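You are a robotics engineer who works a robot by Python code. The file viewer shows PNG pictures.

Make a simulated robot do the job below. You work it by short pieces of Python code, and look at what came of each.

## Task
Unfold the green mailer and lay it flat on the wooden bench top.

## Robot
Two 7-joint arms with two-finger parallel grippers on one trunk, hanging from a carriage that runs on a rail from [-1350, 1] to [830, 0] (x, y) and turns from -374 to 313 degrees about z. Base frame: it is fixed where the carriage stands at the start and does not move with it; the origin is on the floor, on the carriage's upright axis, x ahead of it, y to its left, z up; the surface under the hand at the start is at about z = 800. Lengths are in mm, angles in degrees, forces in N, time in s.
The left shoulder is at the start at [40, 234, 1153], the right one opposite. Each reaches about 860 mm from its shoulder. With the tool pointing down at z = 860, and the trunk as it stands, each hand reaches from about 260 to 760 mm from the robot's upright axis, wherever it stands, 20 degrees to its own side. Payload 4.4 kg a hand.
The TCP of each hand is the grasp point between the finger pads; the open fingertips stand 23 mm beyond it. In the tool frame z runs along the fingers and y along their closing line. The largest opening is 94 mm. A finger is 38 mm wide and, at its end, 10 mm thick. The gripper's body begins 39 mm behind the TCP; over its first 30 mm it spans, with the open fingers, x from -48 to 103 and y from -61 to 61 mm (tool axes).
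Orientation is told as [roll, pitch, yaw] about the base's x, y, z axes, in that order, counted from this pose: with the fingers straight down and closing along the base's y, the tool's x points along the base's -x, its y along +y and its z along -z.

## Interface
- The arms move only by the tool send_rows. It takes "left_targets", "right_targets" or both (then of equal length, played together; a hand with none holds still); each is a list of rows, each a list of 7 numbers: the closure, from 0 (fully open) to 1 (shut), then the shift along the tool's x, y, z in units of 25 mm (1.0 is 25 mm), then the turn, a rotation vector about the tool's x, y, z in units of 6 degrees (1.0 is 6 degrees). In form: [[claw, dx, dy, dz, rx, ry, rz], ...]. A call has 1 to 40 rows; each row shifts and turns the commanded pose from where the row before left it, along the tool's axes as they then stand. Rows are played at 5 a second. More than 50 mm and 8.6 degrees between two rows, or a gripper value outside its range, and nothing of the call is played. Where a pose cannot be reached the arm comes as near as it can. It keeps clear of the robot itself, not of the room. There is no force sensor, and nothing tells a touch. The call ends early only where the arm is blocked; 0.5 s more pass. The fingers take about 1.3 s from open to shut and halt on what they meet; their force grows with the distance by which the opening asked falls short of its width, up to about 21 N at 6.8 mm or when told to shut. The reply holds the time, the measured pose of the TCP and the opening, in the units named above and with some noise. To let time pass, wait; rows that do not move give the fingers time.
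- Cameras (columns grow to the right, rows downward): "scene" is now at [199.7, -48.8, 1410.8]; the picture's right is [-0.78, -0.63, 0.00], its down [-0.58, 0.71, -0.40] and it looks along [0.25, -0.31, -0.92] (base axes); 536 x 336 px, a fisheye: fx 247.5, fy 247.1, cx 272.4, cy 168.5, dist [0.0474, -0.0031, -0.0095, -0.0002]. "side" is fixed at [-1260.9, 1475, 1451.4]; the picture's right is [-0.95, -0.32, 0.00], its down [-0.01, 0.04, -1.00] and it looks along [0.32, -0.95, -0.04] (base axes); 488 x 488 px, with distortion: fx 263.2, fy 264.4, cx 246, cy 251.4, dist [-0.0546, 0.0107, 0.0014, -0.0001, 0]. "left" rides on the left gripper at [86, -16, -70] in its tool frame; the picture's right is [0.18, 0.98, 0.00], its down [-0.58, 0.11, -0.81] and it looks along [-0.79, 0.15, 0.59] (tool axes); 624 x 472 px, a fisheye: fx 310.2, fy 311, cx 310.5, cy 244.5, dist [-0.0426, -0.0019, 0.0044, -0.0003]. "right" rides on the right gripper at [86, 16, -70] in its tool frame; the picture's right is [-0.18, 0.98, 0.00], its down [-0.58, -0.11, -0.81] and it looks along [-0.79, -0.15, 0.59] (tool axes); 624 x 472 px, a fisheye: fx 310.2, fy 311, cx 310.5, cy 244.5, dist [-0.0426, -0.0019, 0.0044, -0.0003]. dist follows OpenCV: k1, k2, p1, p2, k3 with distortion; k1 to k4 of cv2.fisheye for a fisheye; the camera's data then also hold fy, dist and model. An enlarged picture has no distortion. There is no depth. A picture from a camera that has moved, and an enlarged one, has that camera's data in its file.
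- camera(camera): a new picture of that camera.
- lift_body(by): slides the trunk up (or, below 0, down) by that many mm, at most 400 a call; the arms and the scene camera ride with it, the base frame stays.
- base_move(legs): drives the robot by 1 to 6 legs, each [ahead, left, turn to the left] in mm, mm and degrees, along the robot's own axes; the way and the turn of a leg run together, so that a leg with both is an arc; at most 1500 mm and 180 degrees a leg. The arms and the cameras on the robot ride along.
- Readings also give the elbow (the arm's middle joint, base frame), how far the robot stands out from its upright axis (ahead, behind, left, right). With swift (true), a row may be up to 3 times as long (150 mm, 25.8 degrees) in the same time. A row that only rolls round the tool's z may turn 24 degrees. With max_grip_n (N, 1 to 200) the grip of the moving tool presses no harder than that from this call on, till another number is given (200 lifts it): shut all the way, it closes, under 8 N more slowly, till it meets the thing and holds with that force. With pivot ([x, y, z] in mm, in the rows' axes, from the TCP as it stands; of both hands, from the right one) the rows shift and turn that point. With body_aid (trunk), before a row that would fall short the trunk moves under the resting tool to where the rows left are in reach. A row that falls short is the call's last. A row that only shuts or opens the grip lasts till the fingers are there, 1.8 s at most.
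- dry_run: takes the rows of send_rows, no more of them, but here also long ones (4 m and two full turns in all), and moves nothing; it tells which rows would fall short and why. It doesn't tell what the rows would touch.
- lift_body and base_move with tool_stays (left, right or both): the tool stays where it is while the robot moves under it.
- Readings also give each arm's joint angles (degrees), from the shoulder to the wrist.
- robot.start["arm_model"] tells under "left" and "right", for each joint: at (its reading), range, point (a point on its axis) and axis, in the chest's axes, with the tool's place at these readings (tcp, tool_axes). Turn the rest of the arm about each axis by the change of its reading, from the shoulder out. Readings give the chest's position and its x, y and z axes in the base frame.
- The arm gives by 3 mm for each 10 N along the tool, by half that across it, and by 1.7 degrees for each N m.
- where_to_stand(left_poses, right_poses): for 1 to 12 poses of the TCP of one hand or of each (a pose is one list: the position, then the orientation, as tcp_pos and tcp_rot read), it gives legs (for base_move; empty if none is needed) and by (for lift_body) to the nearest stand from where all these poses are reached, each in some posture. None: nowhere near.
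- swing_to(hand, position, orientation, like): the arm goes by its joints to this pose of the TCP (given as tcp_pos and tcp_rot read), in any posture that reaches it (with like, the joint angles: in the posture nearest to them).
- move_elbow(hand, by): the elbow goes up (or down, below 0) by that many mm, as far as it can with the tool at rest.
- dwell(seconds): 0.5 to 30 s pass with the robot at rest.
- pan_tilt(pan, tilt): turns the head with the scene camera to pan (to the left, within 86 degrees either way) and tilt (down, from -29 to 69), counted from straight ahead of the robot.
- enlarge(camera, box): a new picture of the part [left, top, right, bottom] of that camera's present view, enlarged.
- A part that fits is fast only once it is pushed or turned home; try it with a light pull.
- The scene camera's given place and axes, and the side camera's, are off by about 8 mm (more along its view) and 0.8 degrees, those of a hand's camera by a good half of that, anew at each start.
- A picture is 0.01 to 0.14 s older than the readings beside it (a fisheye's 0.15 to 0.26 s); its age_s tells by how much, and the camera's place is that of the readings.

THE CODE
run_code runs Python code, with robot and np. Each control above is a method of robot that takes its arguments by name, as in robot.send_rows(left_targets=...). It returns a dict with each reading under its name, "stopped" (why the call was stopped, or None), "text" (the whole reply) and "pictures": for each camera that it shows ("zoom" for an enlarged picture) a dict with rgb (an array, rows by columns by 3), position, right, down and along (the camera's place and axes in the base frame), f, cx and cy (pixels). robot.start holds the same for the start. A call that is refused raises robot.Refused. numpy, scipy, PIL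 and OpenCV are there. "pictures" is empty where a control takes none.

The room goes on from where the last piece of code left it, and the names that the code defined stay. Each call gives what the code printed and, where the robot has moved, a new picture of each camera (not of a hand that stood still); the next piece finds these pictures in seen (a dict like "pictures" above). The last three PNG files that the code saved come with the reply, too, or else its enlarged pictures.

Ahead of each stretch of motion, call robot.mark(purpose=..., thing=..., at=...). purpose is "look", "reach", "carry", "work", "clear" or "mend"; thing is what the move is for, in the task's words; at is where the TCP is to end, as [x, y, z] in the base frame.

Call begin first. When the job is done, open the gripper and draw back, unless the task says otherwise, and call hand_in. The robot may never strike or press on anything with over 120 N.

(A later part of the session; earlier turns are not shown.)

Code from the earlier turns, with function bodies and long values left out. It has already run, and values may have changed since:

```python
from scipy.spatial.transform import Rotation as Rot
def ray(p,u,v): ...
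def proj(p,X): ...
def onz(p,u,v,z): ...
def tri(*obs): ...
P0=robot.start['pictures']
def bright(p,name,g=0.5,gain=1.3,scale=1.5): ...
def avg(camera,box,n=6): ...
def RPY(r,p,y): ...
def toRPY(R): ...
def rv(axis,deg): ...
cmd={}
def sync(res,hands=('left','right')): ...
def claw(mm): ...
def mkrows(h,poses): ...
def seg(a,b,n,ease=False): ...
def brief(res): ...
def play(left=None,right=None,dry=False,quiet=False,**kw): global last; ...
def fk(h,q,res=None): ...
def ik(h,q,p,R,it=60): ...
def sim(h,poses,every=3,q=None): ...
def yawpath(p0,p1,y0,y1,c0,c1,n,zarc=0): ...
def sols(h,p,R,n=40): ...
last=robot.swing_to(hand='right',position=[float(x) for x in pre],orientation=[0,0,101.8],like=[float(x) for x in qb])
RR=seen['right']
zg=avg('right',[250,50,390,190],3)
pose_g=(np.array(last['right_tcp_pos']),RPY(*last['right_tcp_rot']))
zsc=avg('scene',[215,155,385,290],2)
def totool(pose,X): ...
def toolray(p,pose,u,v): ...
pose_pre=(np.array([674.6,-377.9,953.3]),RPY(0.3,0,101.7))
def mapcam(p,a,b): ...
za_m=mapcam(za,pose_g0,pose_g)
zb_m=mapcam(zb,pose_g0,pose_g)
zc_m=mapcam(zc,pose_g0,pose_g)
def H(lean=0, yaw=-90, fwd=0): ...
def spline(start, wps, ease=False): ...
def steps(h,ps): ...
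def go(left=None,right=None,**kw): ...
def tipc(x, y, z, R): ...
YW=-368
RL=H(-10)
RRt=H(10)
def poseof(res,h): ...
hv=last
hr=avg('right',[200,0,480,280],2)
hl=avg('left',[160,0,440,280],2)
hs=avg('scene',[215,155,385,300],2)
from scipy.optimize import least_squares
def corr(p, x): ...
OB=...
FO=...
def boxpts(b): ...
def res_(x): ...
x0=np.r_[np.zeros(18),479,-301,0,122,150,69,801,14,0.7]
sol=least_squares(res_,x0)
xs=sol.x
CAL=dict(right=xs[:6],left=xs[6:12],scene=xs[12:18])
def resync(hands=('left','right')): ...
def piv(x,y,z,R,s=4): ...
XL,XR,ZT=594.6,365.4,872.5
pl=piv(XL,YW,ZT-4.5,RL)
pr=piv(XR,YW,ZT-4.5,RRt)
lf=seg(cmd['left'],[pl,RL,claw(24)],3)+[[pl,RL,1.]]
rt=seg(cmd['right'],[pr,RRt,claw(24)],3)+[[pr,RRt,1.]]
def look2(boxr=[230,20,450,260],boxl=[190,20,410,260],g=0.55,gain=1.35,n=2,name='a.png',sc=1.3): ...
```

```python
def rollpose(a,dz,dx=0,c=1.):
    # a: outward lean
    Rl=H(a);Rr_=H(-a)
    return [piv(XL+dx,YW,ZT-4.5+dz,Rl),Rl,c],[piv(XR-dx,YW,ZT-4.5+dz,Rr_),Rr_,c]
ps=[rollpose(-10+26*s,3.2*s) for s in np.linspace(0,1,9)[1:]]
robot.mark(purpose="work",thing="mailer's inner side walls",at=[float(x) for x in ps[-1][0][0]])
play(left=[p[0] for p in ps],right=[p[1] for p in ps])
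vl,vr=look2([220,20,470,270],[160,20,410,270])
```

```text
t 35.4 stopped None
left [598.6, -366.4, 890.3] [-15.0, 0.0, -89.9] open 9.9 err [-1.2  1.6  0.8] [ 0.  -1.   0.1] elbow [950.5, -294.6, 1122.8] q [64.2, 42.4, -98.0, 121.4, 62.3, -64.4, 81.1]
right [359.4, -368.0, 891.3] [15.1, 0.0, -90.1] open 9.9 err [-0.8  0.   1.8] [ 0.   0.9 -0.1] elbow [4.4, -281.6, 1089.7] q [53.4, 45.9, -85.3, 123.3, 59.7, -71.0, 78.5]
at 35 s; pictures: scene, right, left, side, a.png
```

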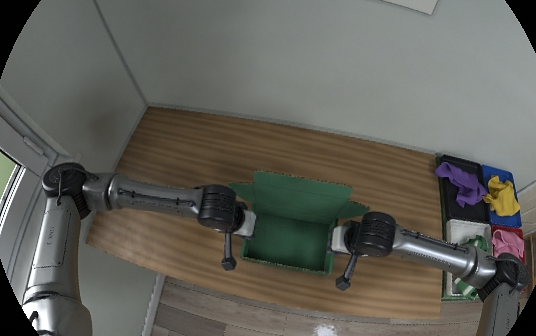

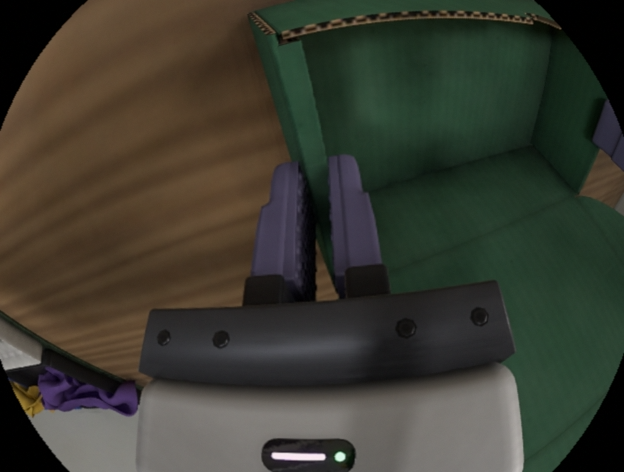

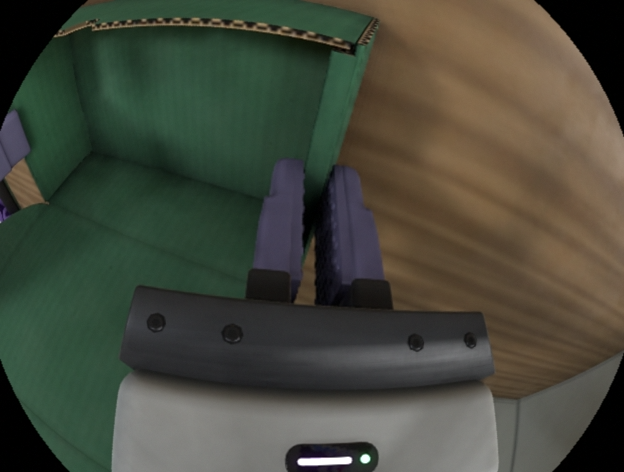

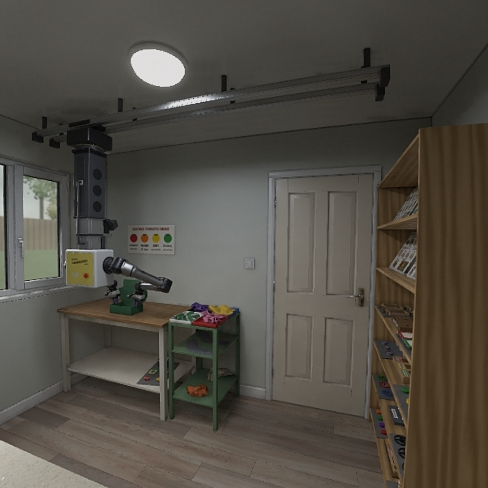

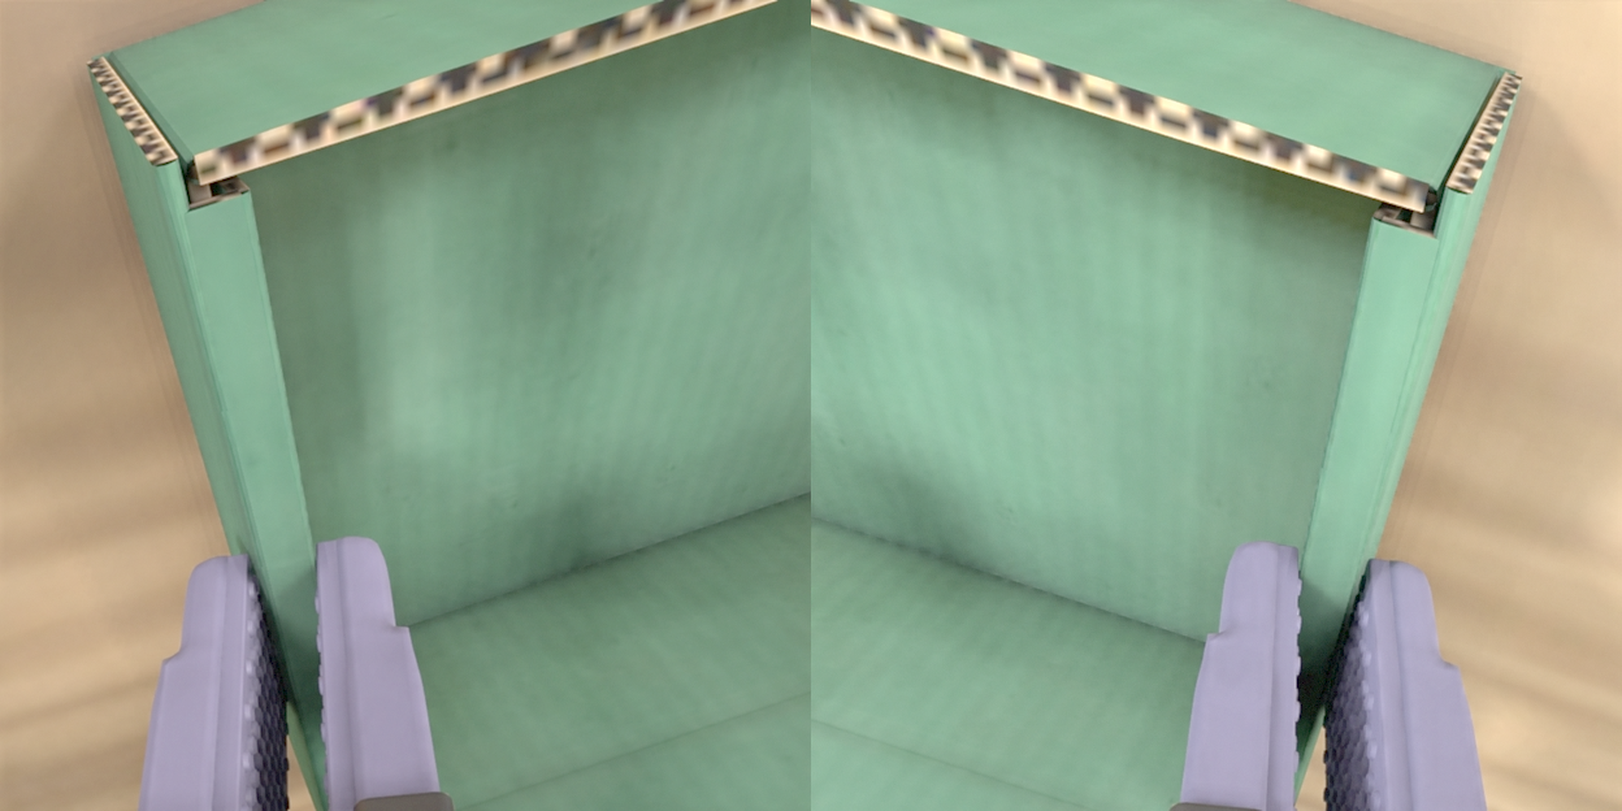

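```python
wl,wr=look2([500,10,624,200],[0,20,124,210],g=0.5,gain=1.5,n=4,name='a.png')
ul,ur=look2([262,15,322,75],[318,25,378,85],g=0.55,gain=1.35,n=3,name='b.png')
ss=avg('scene',[230,205,350,285],3);bright(ss,'c.png',0.55,1.4,1.8)
```

```text
at 35 s; pictures: a.png, b.png, c.png
```

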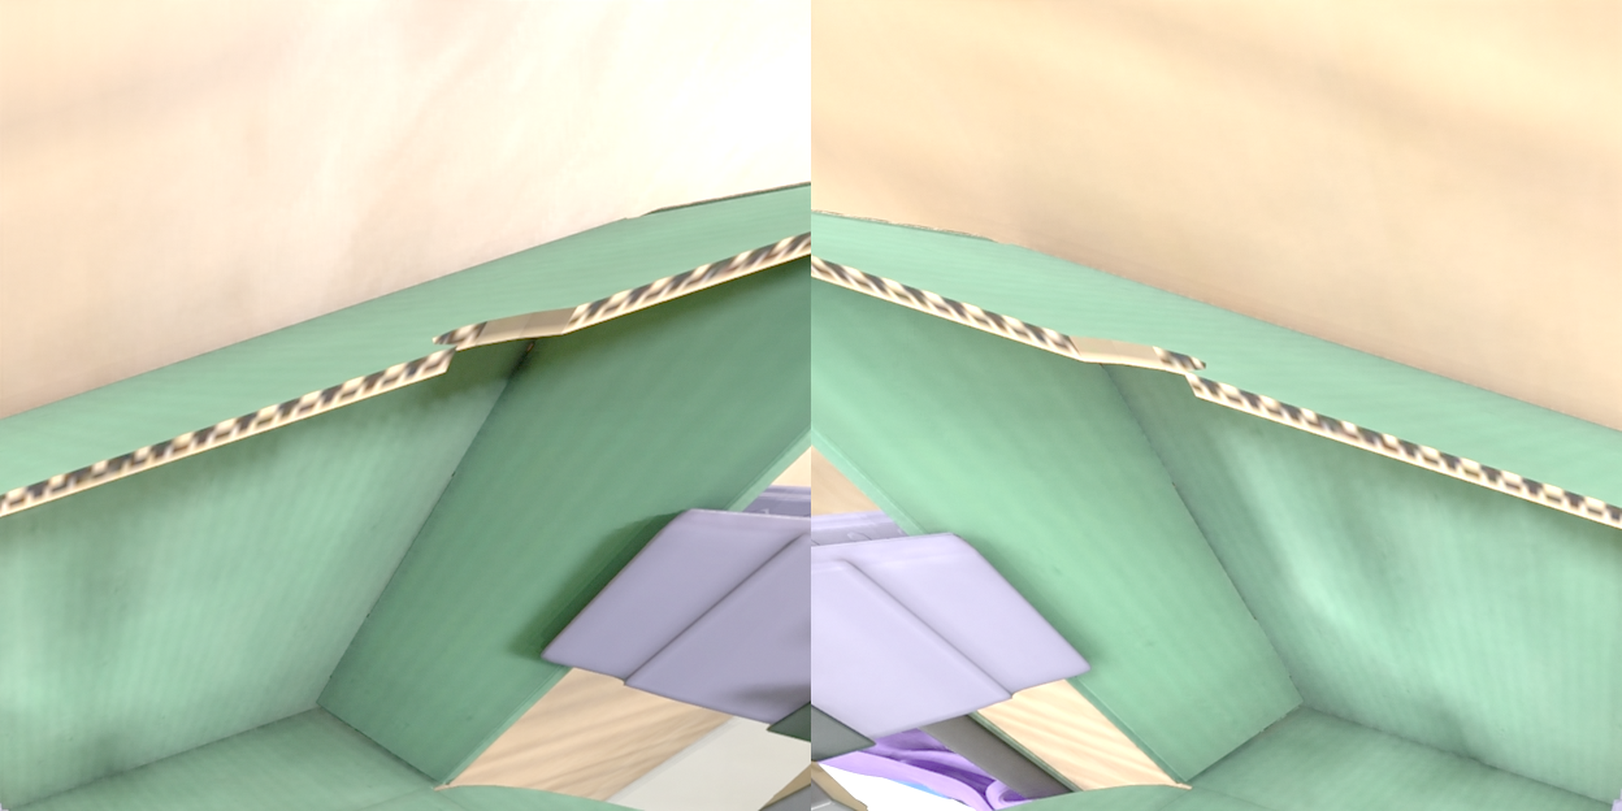

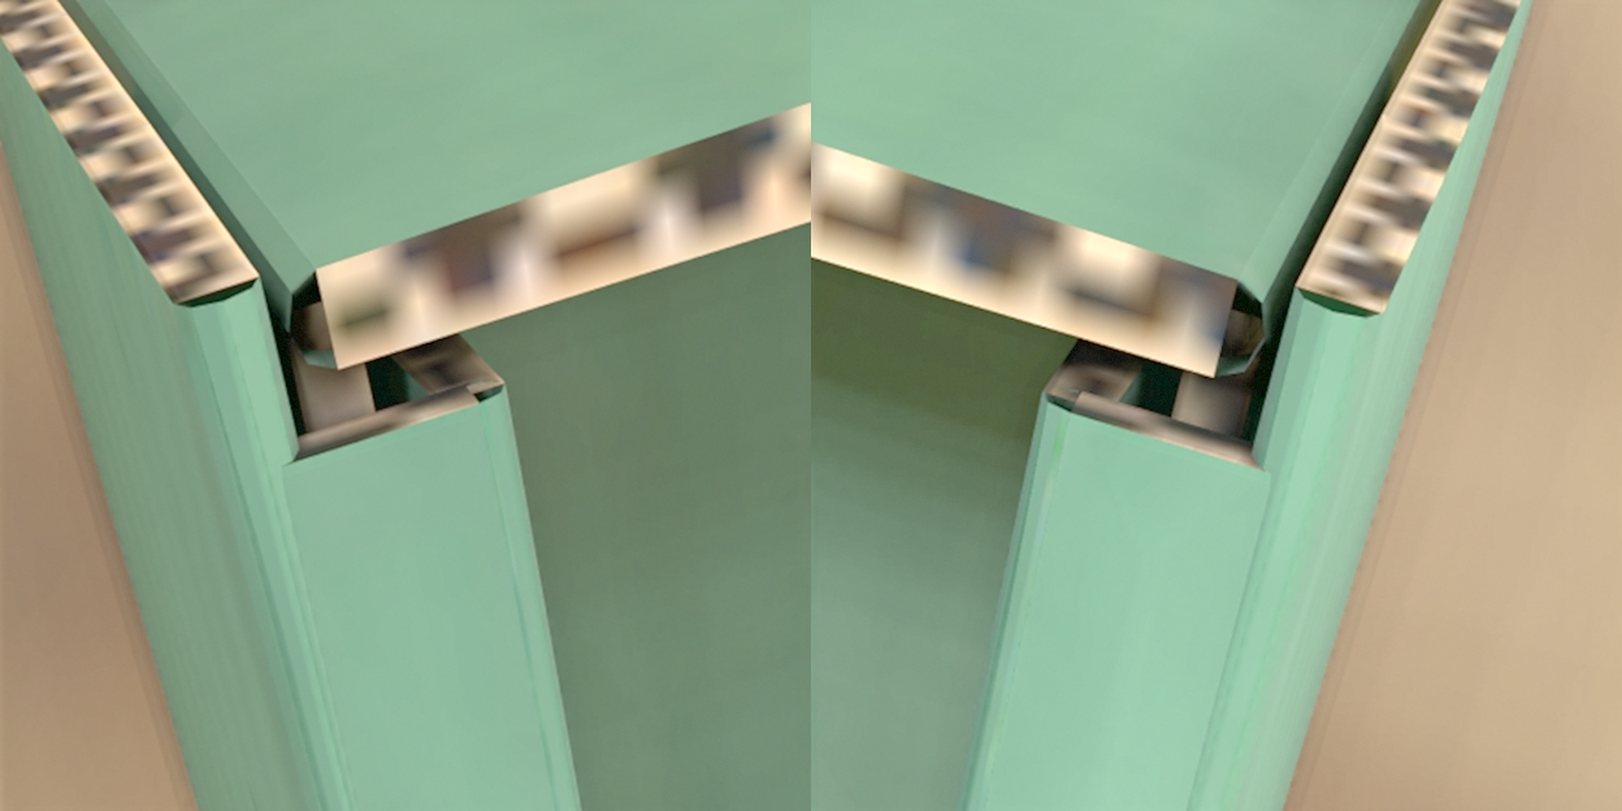

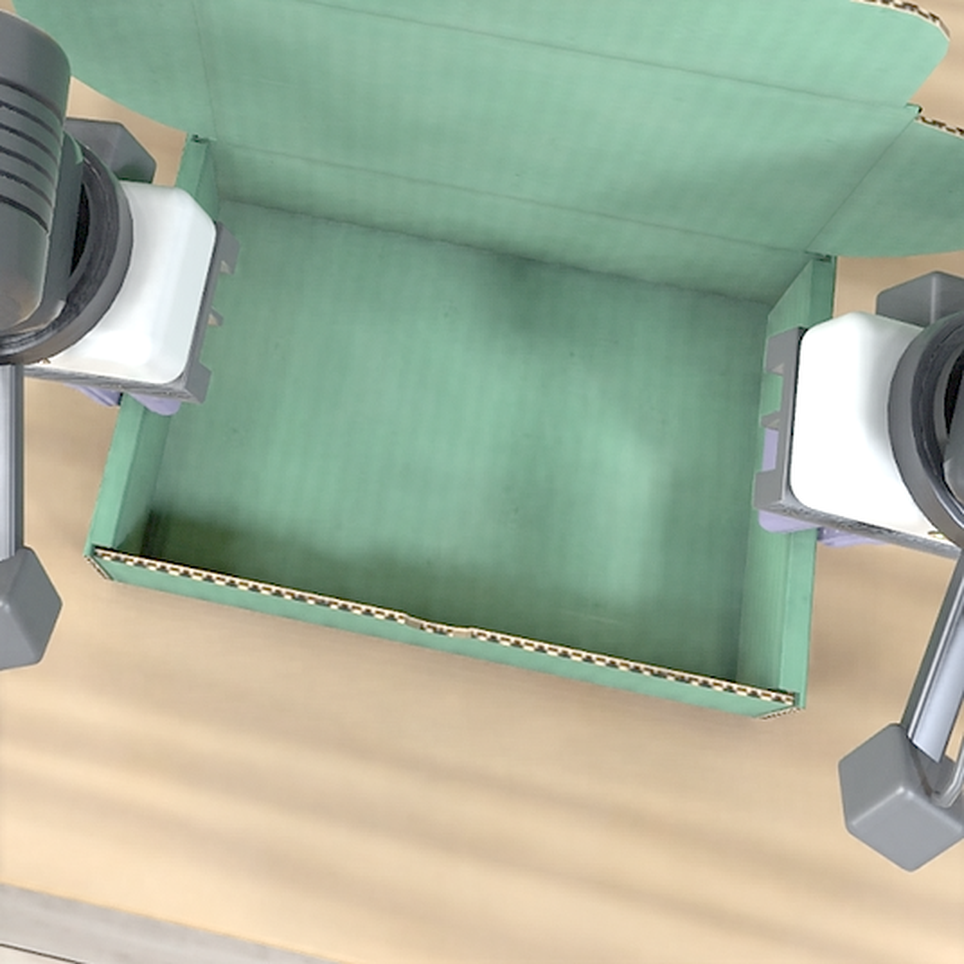

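```python
ps=[rollpose(16,3.2,5.5*s) for s in np.linspace(0,1,5)[1:]]
robot.mark(purpose="work",thing="mailer's side walls",at=[float(x) for x in ps[-1][0][0]])
play(left=[p[0] for p in ps],right=[p[1] for p in ps])
wl,wr=look2([500,10,624,200],[0,20,124,210],g=0.5,gain=1.5,n=2,name='a.png')
ul,ur=look2([245,5,335,95],[305,10,395,100],g=0.55,gain=1.35,n=2,name='b.png')
```

```text
t 36.8 stopped None
left [601.0, -364.3, 890.3] [-15.7, 0.1, -90.0] open 9.9 err [-4.3  3.7  0.8] [ 0.1 -0.3 -0. ] elbow [954.2, -293.5, 1124.8] q [64.9, 42.9, -98.8, 121.6, 62.7, -63.0, 80.9]
right [359.5, -366.6, 891.3] [15.8, -0.1, -90.0] open 9.9 err [4.8 1.4 1.8] [-0.1  0.2 -0. ] elbow [2.9, -277.9, 1088.0] q [53.2, 46.4, -85.1, 123.5, 60.0, -70.1, 78.1]
at 37 s; pictures: scene, side, a.png, b.png
```

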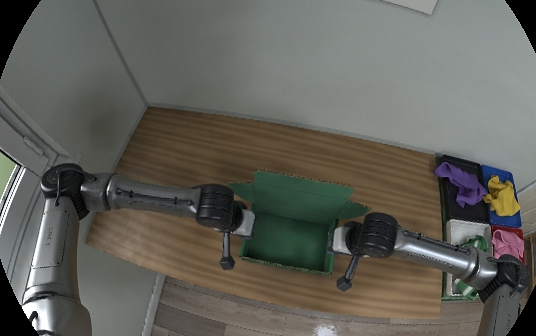

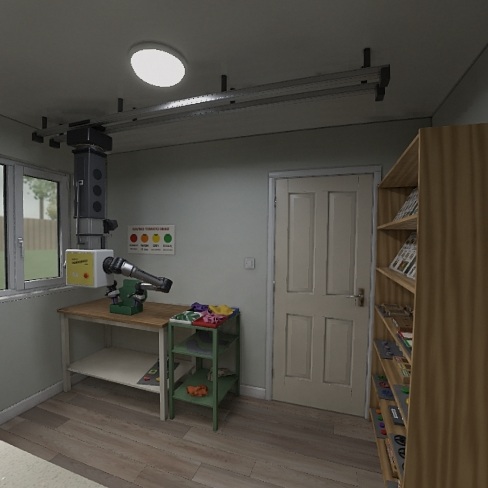

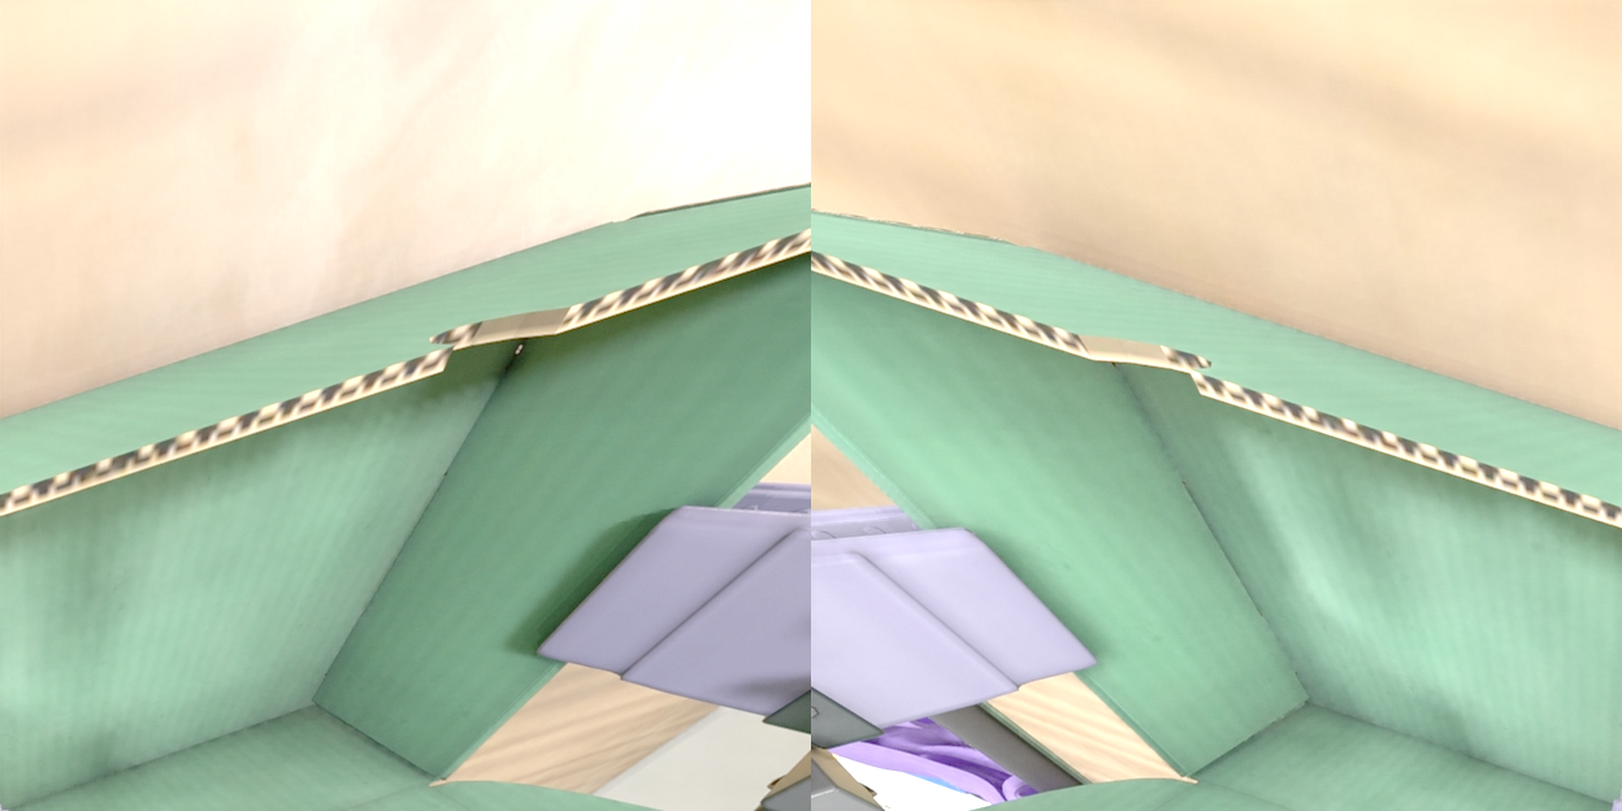

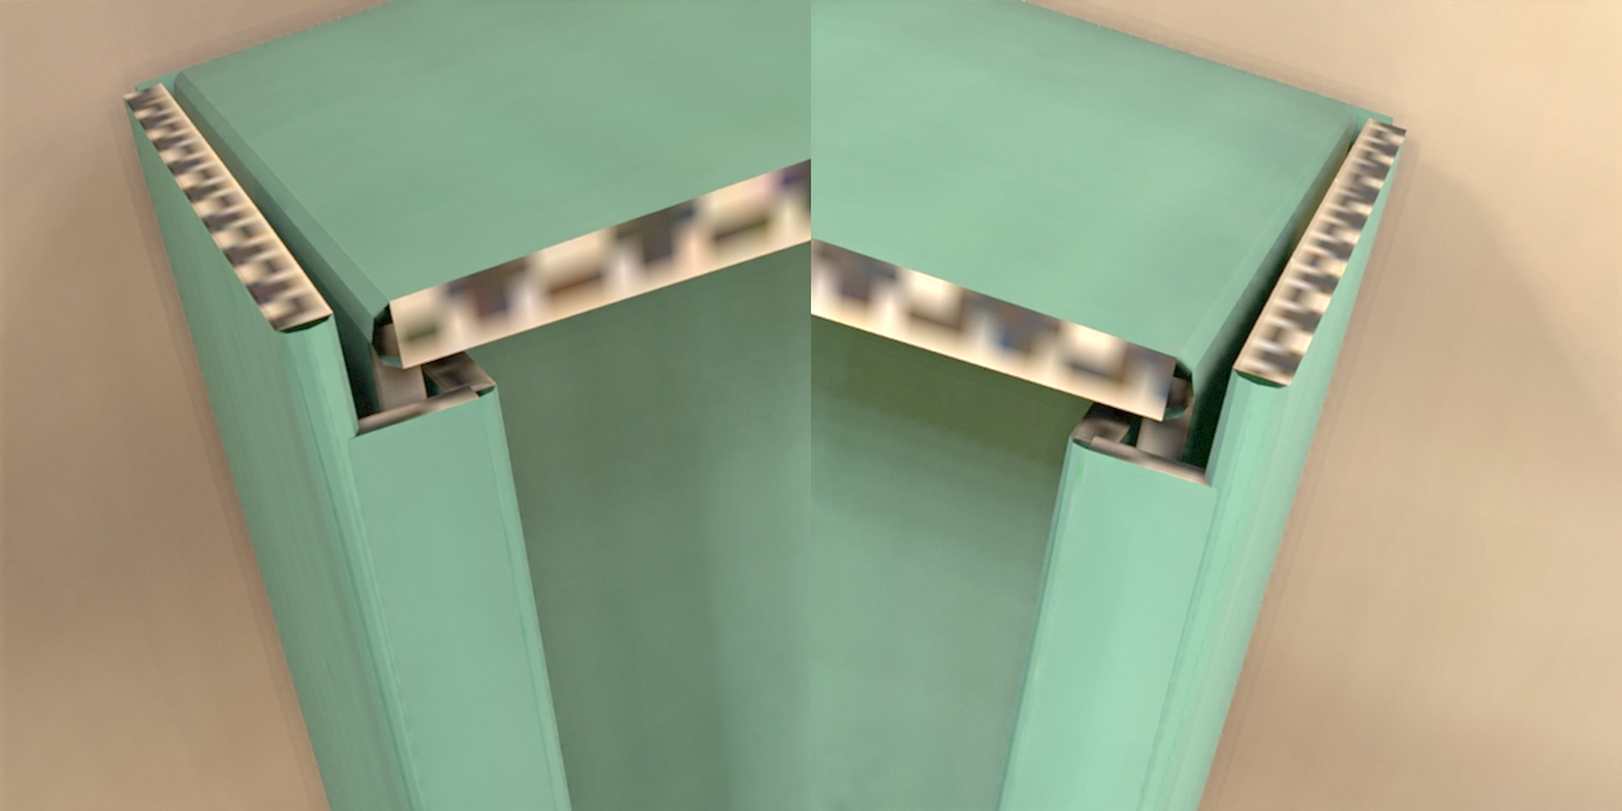

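```python
RA=H(55);RB=H(-40);YC=-375
pa=tipc(599.5,YC,872,RA)-5*RA[:,2]
pb=tipc(589.4-7.7-4,YC,851,RB)
l0,r0=rollpose(16,1.5,1.0,1.0);l1,r1=rollpose(16,1.5,1.0,claw(26))
lf=[l0,l1]+spline(l1,[(3,tipc(603,-369,890,H(22)),H(22),claw(24)),(5,tipc(620,-373,892,H(50)),H(50),1.),(4,pa,RA,1.)])
rt=[r0,r1]+spline(r1,[(3,tipc(362,-369,895,H(-20)),H(-20),claw(24)),(4,tipc(480,-373,900,H(-33)),H(-33),1.),(3,tipc(555,YC,865,RB),RB,1.),(2,pb,RB,1.)])
# test the loaded pose as well, without moving
play(left=lf+[[pa+27*RA[:,2],RA,1.]],right=rt+[[pb+[12,0,9],RB,1.]],dry=True)
play(left=lf+[[pa+5*RA[:,2],RA,1.]],right=rt+[[pb+[4,0,0],RB,1.]],dry=True)
d=play(left=lf,right=rt,dry=True)
print(steps('left',lf),steps('right',rt))
sim('left',lf,4);sim('right',rt,4)
```

```text
every row is in reach
every row is in reach
every row is in reach
(np.float64(11.5), np.float64(5.6), 14) (np.float64(37.4), np.float64(3.3), 14)
0 [ 600.8 -368.   887.8] elbow [ 952.9 -291.6 1125. ] q [ 64.9  43.  -98.7 120.9  63.1 -62.5  80.1] e 0.1
4 [ 611.6 -369.   911.3] elbow [ 976.  -274.5 1137.4] q [ 65.5  47.8 -96.6 123.3  67.6 -57.7  75.7] e 0.0
8 [ 635.6 -372.3  908.3] elbow [1016.3 -219.2 1133.7] q [ 58.6  57.2 -93.3 118.9  90.  -35.4  46.3] e 0.2
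12 [ 629.2 -374.6  894.3] elbow [1013.5 -207.7 1111.6] q [ 51.9  56.6 -89.4 114.2 106.1 -30.4  27.2] e 0.0
13 [ 622.4 -375.   888.1] elbow [1008.8 -209.2 1103.9] q [ 50.5  55.5 -88.8 113.1 107.5 -29.7  25.2] e 0.0
0 [ 359.2 -368.   887.8] elbow [   2.9 -278.7 1086.6] q [ 53.   46.  -85.2 122.9  59.9 -69.8  77.9] e 0.0
4 [ 354.1 -369.   916.6] elbow [ -12.1 -272.3 1100.6] q [ 54.2  49.1 -82.8 125.8  64.  -67.7  76.5] e 0.1
8 [ 467.5 -373.   919.3] elbow [  59.4 -304.8 1055.9] q [ 51.2  35.4 -80.8 120.   60.6 -60.3  81.4] e 0.0
12 [ 553.8 -375.   874.7] elbow [ 129.9 -307.3 1010.9] q [ 46.1  23.6 -82.1 107.7  55.1 -51.9  80.1] e 0.0
13 [ 562.9 -375.   868.6] elbow [ 139.1 -307.6 1007.1] q [ 45.7  22.1 -82.4 106.1  54.5 -51.6  80. ] e 0.2
at 37 s; pictures: scene, side
```

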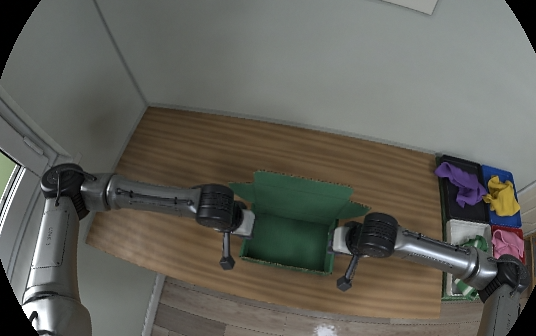

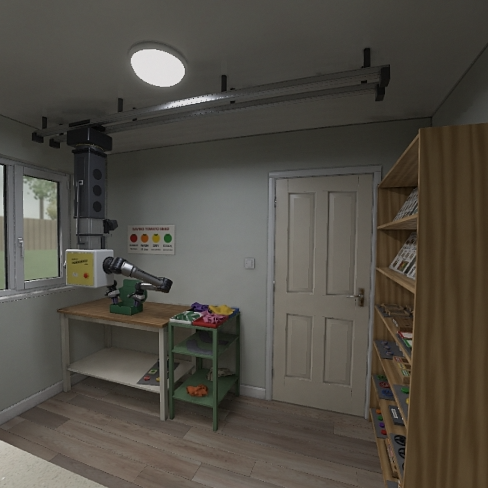

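```python
YC=-370
pa=tipc(599.5,YC,872,RA)-5*RA[:,2]
pb=tipc(589.4-7.7-4,YC,851,RB)
lf=[l0,l1]+spline(l1,[(3,tipc(603,-369,890,H(22)),H(22),claw(24)),(5,tipc(620,YC,892,H(50)),H(50),1.),(4,pa,RA,1.)])
rt=[r0,r1]+spline(r1,[(3,tipc(362,-369,895,H(-20)),H(-20),claw(24)),(4,tipc(480,YC,900,H(-33)),H(-33),1.),(3,tipc(555,YC,865,RB),RB,1.),(2,pb,RB,1.)])
robot.mark(purpose="reach",thing="mailer's left inner wall",at=[float(x) for x in pb])
play(left=lf,right=rt)
vl,vr=look2([200,10,460,270],[170,10,430,270])
```

```text
t 40.6 stopped None
left [620.9, -369.1, 886.3] [-55.0, 0.1, -90.1] open 0.0 err [-1.5  0.9 -1.8] [ 0.1 -0.  -0.1] elbow [1014.6, -207.1, 1098.2] q [50.2, 55.6, -89.3, 114.2, 105.8, -29.0, 26.7]
right [565.5, -370.5, 869.9] [39.5, -0.1, -89.9] open 0.0 err [ 2.6 -0.5  1.3] [-0.1  0.5  0.1] elbow [142.1, -310.8, 1005.8] q [45.8, 22.0, -82.8, 107.2, 53.3, -52.5, 81.5]
at 41 s; pictures: scene, right, left, side, a.png
```

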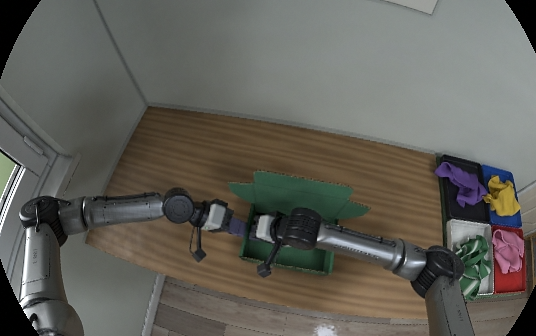

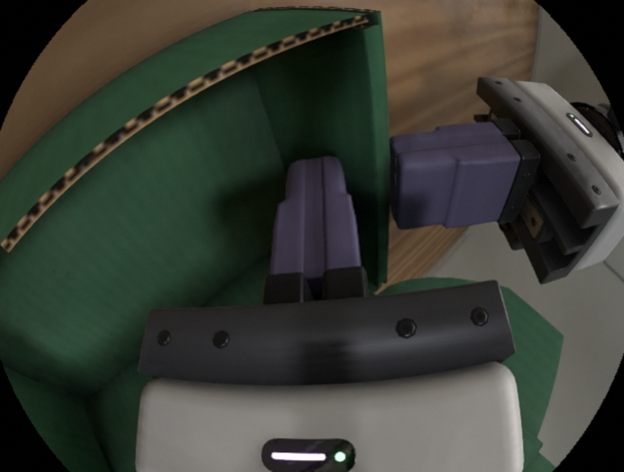

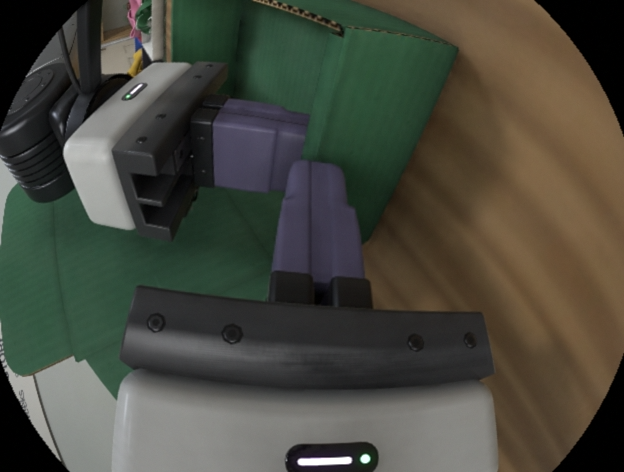

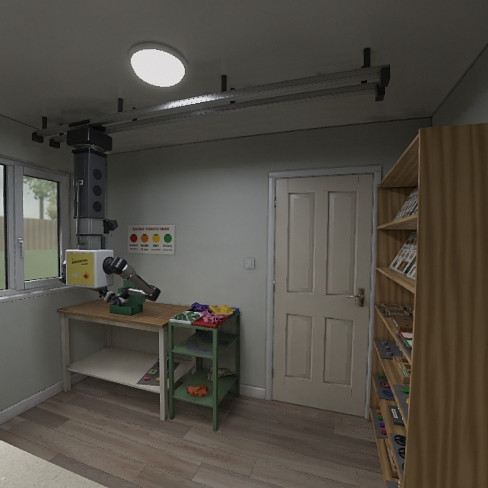

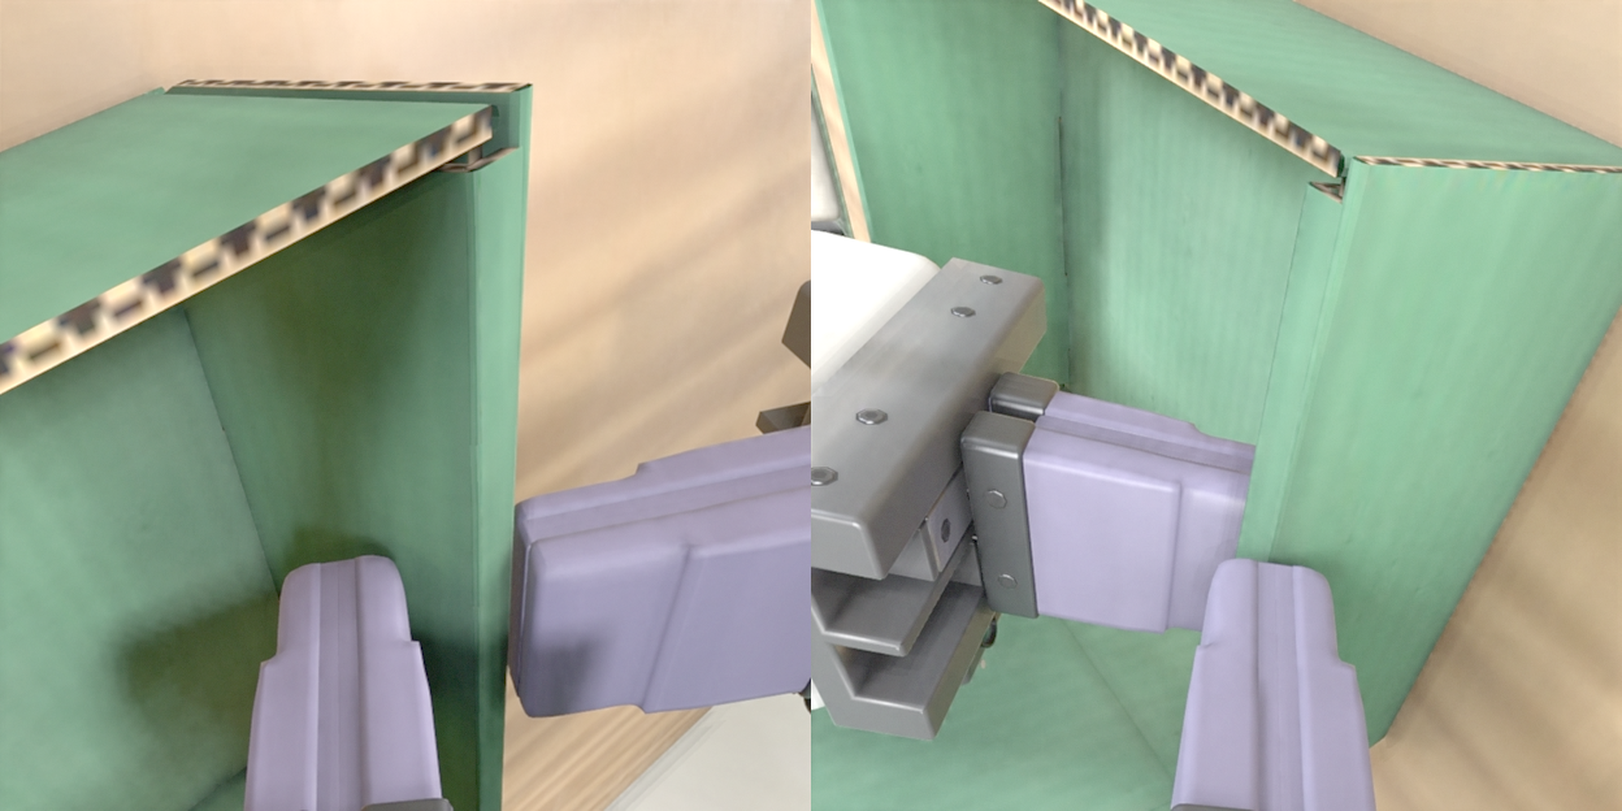

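```python
def cs(name): return corr(seen[name],CAL[name])
print(tri((vr,529/1.3,86/1.3),(vl,(1354-811)/1.3,157/1.3)))
print('strip inner front corner',tri((vr,470/1.3,171/1.3),(vl,(1310-811)/1.3,184/1.3)))
print('edge pts',[onz(vr,u/1.3,v/1.3,872.3) for u,v in [(529,86),(516,480),(500,808)]])
print('edge pts L',[onz(vl,(u-811)/1.3,v/1.3,872.5) for u,v in [(1310,184),(1240,555)]])
print('bottom',[onz(vl,(u-811)/1.3,v/1.3,803.5) for u,v in [(1620,330),(1385,740)]], [onz(vr,u/1.3,v/1.3,805.7) for u,v in [(186,312),(277,596)]])
for h in ('left','right'):
    p,R=poseof(last,h);print(h,'tip',p+23*R[:,2])
```

```text
(array([ 599.5, -301.8,  872.7]), array([0.2, 0.2]))
strip inner front corner (array([ 592.2, -306.3,  871.9]), array([0.4, 0.4]))
edge pts [array([ 599.9, -301.7,  872.3]), array([ 600.8, -344.6,  872.3]), array([ 600.6, -440. ,  872.3])]
edge pts L [array([ 592.7, -306.5,  872.5]), array([ 593.7, -362. ,  872.5])]
bottom [array([ 605.4, -322.9,  803.5]), array([ 604.8, -449.5,  803.5])] [array([ 589.3, -329.3,  805.7]), array([ 589.4, -396.4,  805.7])]
left tip [ 602.1 -369.   873.1]
right tip [ 580.1 -370.5  852.2]
at 41 s; pictures: none, as the robot has not moved
```

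```python
def defl(R,F):
    F=np.array(F,float);a_=R[:,2];fa=(F@a_)*a_;return 0.3*fa+0.166*(F-fa)
def force(h,ref):
    p,R=poseof(last,h);e=cmd[h][0]+ref-p;a_=R[:,2];ea=(e@a_)*a_;return ea/0.3+(e-ea)/0.15
refL=np.array(last['left_tcp_pos'])-cmd['left'][0];refR=np.array(last['right_tcp_pos'])-cmd['right'][0]
A0=cmd['left'][0]+2.7*RA[:,2];B0=cmd['right'][0]+np.array([2.5,0,0])
def load(N,S,V): return [A0+defl(RA,[-N,0,-V]),RA,1.],[B0+defl(RB,[N,0,S]),RB,1.]
ps=[load(0,0,0),load(12,0,10),load(24,4,20),load(34,12,30),load(38,22,36),load(40,32,42)]
robot.mark(purpose="work",thing="mailer's left inner wall",at=[float(x) for x in ps[-1][1][0]])
play(left=[p[0] for p in ps],right=[p[1] for p in ps])
print('F left',force('left',refL),'F right',force('right',refR))
vl,vr=look2([200,10,460,270],[170,10,430,270])
```

```text
t 42.3 stopped None
left [616.1, -371.6, 885.1] [-55.2, 0.0, -90.1] open 0.0 err [ 8.8 -1.6  9.9] [ 0.   0.2 -0.1] elbow [1007.1, -213.9, 1097.6] q [50.0, 54.6, -89.1, 113.8, 105.3, -28.6, 27.2]
right [569.3, -371.0, 869.3] [38.7, -0.2, -90.1] open 0.0 err [-2.9 -1.  -4.5] [-0.2  1.3 -0.1] elbow [145.4, -309.9, 1004.1] q [45.9, 21.5, -82.6, 106.9, 52.9, -53.7, 82.2]
F left [-27.2  16.6 -49.2] F right [38.6  3.3 35.7]
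at 42 s; pictures: scene, right, left, side, a.png
```

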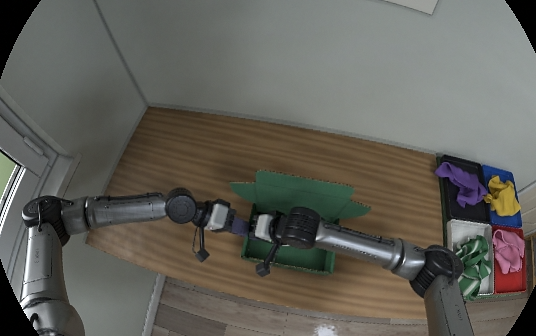

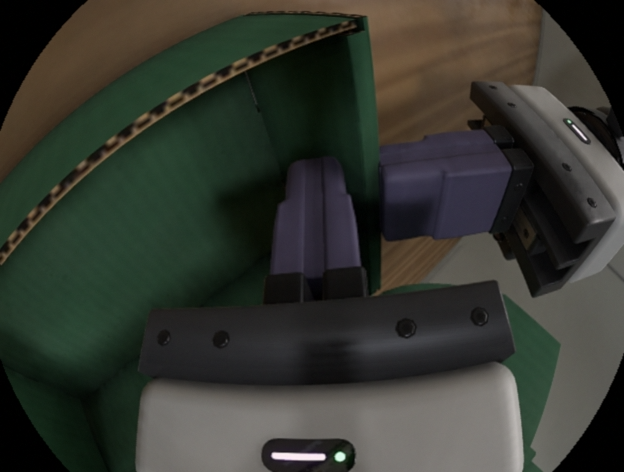

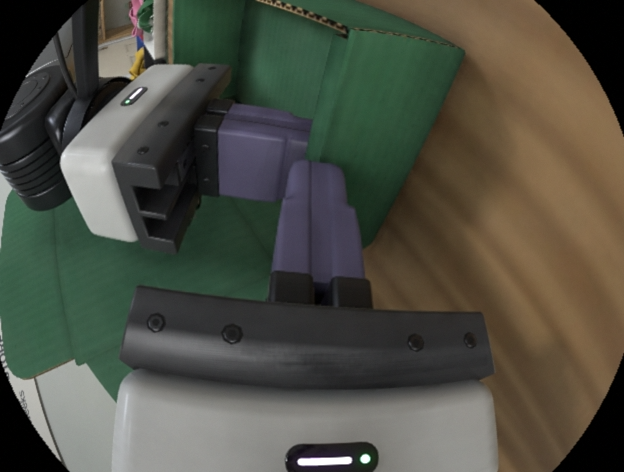

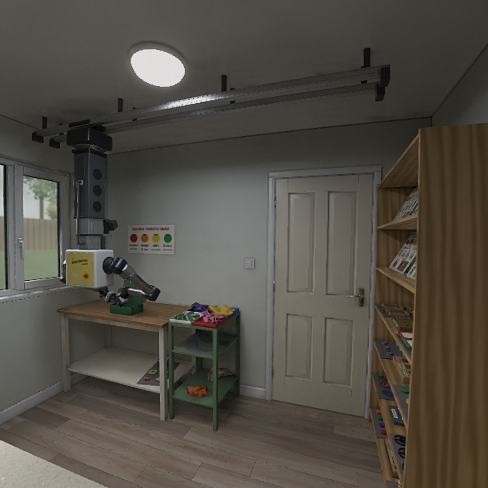

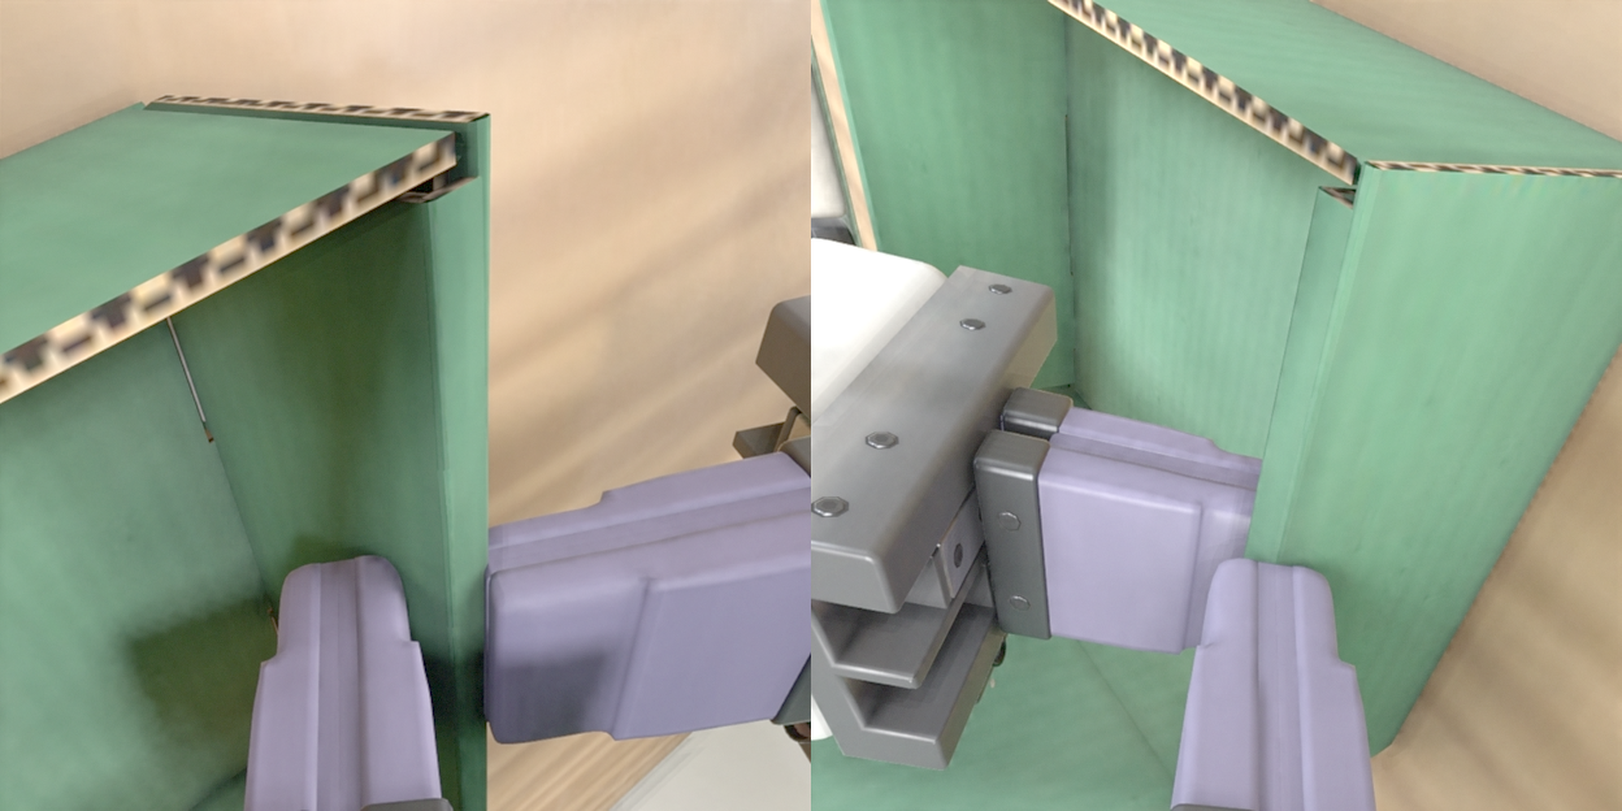

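```python
ps=[load(44,42,48),load(48,52,54),load(50,60,58)]
play(left=[p[0] for p in ps],right=[p[1] for p in ps])
print('F left',force('left',refL*0),'F right',force('right',refR*0))
vl,vr=look2([200,10,460,270],[170,10,430,270])
```

```text
t 43.2 stopped None
left [612.5, -373.7, 885.3] [-55.7, -0.1, -90.1] open 0.0 err [ 8.7 -3.7 14.1] [-0.1  0.7 -0.1] elbow [1004.5, -212.5, 1096.9] q [49.8, 54.3, -88.9, 113.7, 105.3, -28.4, 27.1]
right [568.1, -371.7, 873.9] [37.9, 0.0, -90.3] open 0.0 err [-4.4 -1.7 -6.1] [ 0.   2.1 -0.3] elbow [146.1, -312.5, 1009.0] q [46.2, 21.5, -82.5, 107.4, 53.0, -54.8, 82.7]
F left [-16.4  24.6 -65.7] F right [33.8 11.3 35.1]
at 43 s; pictures: scene, right, side, a.png
```

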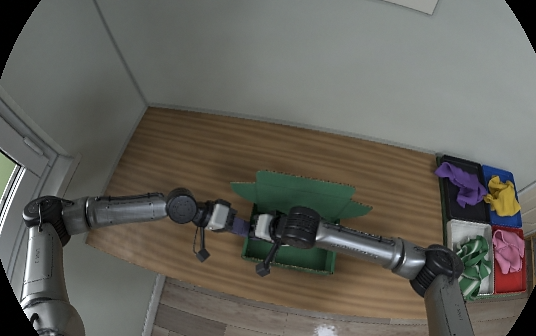

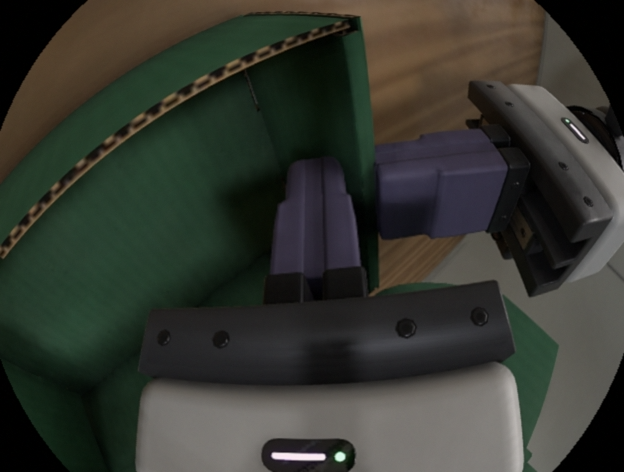

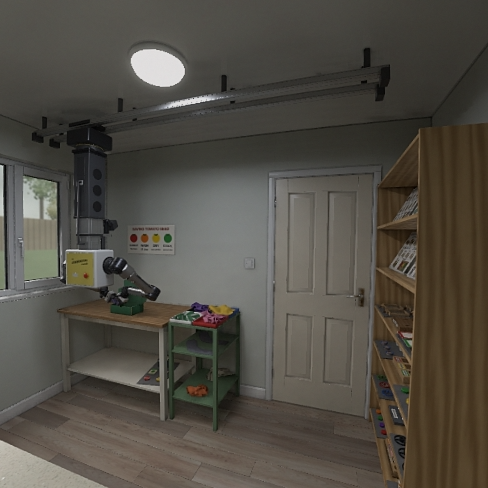

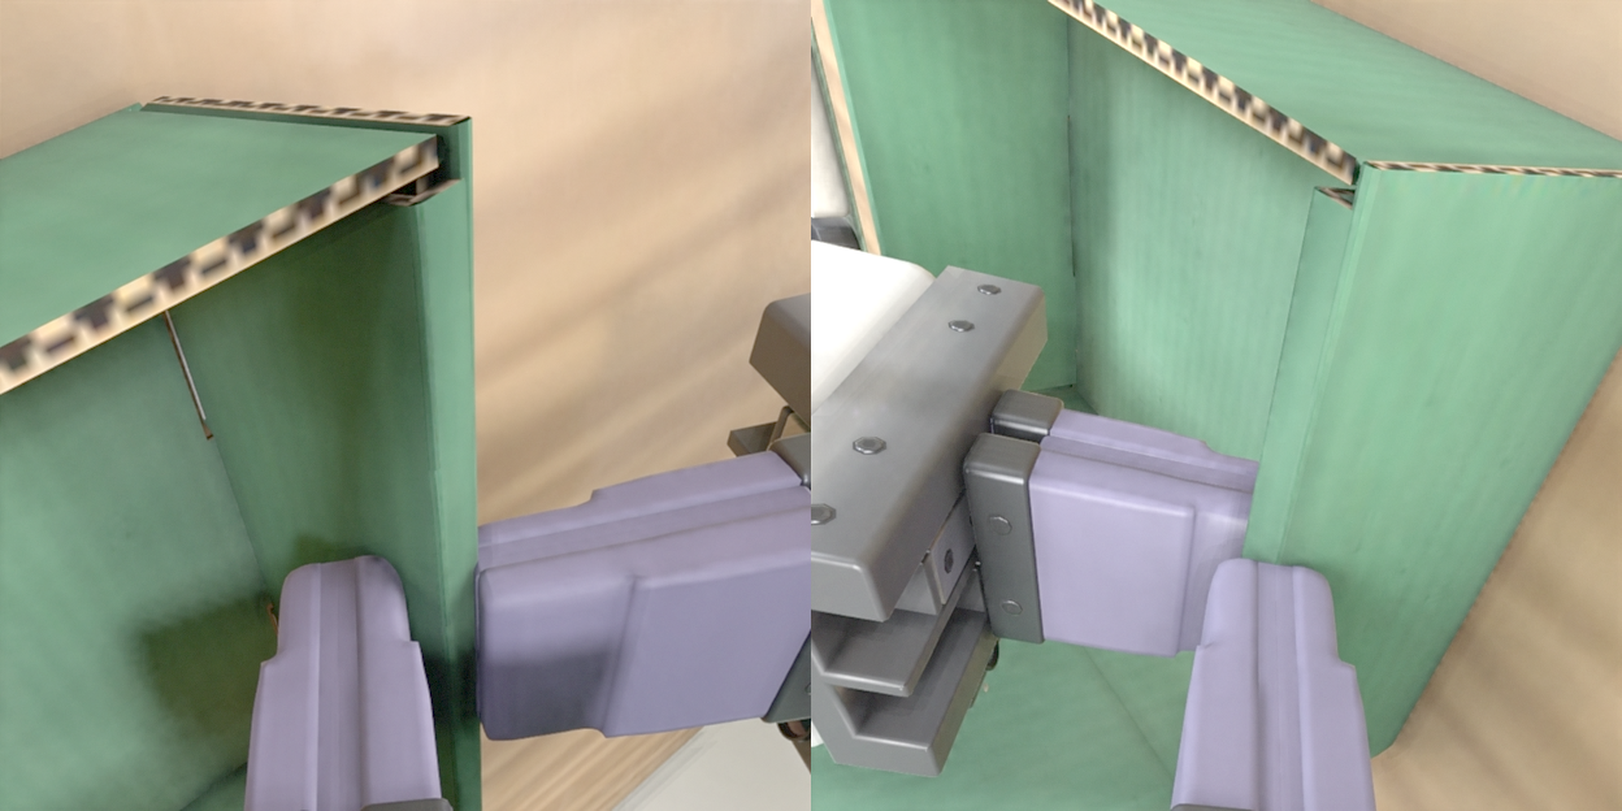

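```python
t1=avg('right',[232,60,292,120],6);t2=avg('right',[325,0,385,60],3);t3=avg('left',[315,10,375,70],3)
bright(t1,'a.png',0.45,1.9,1.3);bright({'rgb':np.hstack([t2['rgb'],t3['rgb']])},'b.png',0.5,1.5,1.3)
```

```text
at 43 s; pictures: a.png, b.png
```

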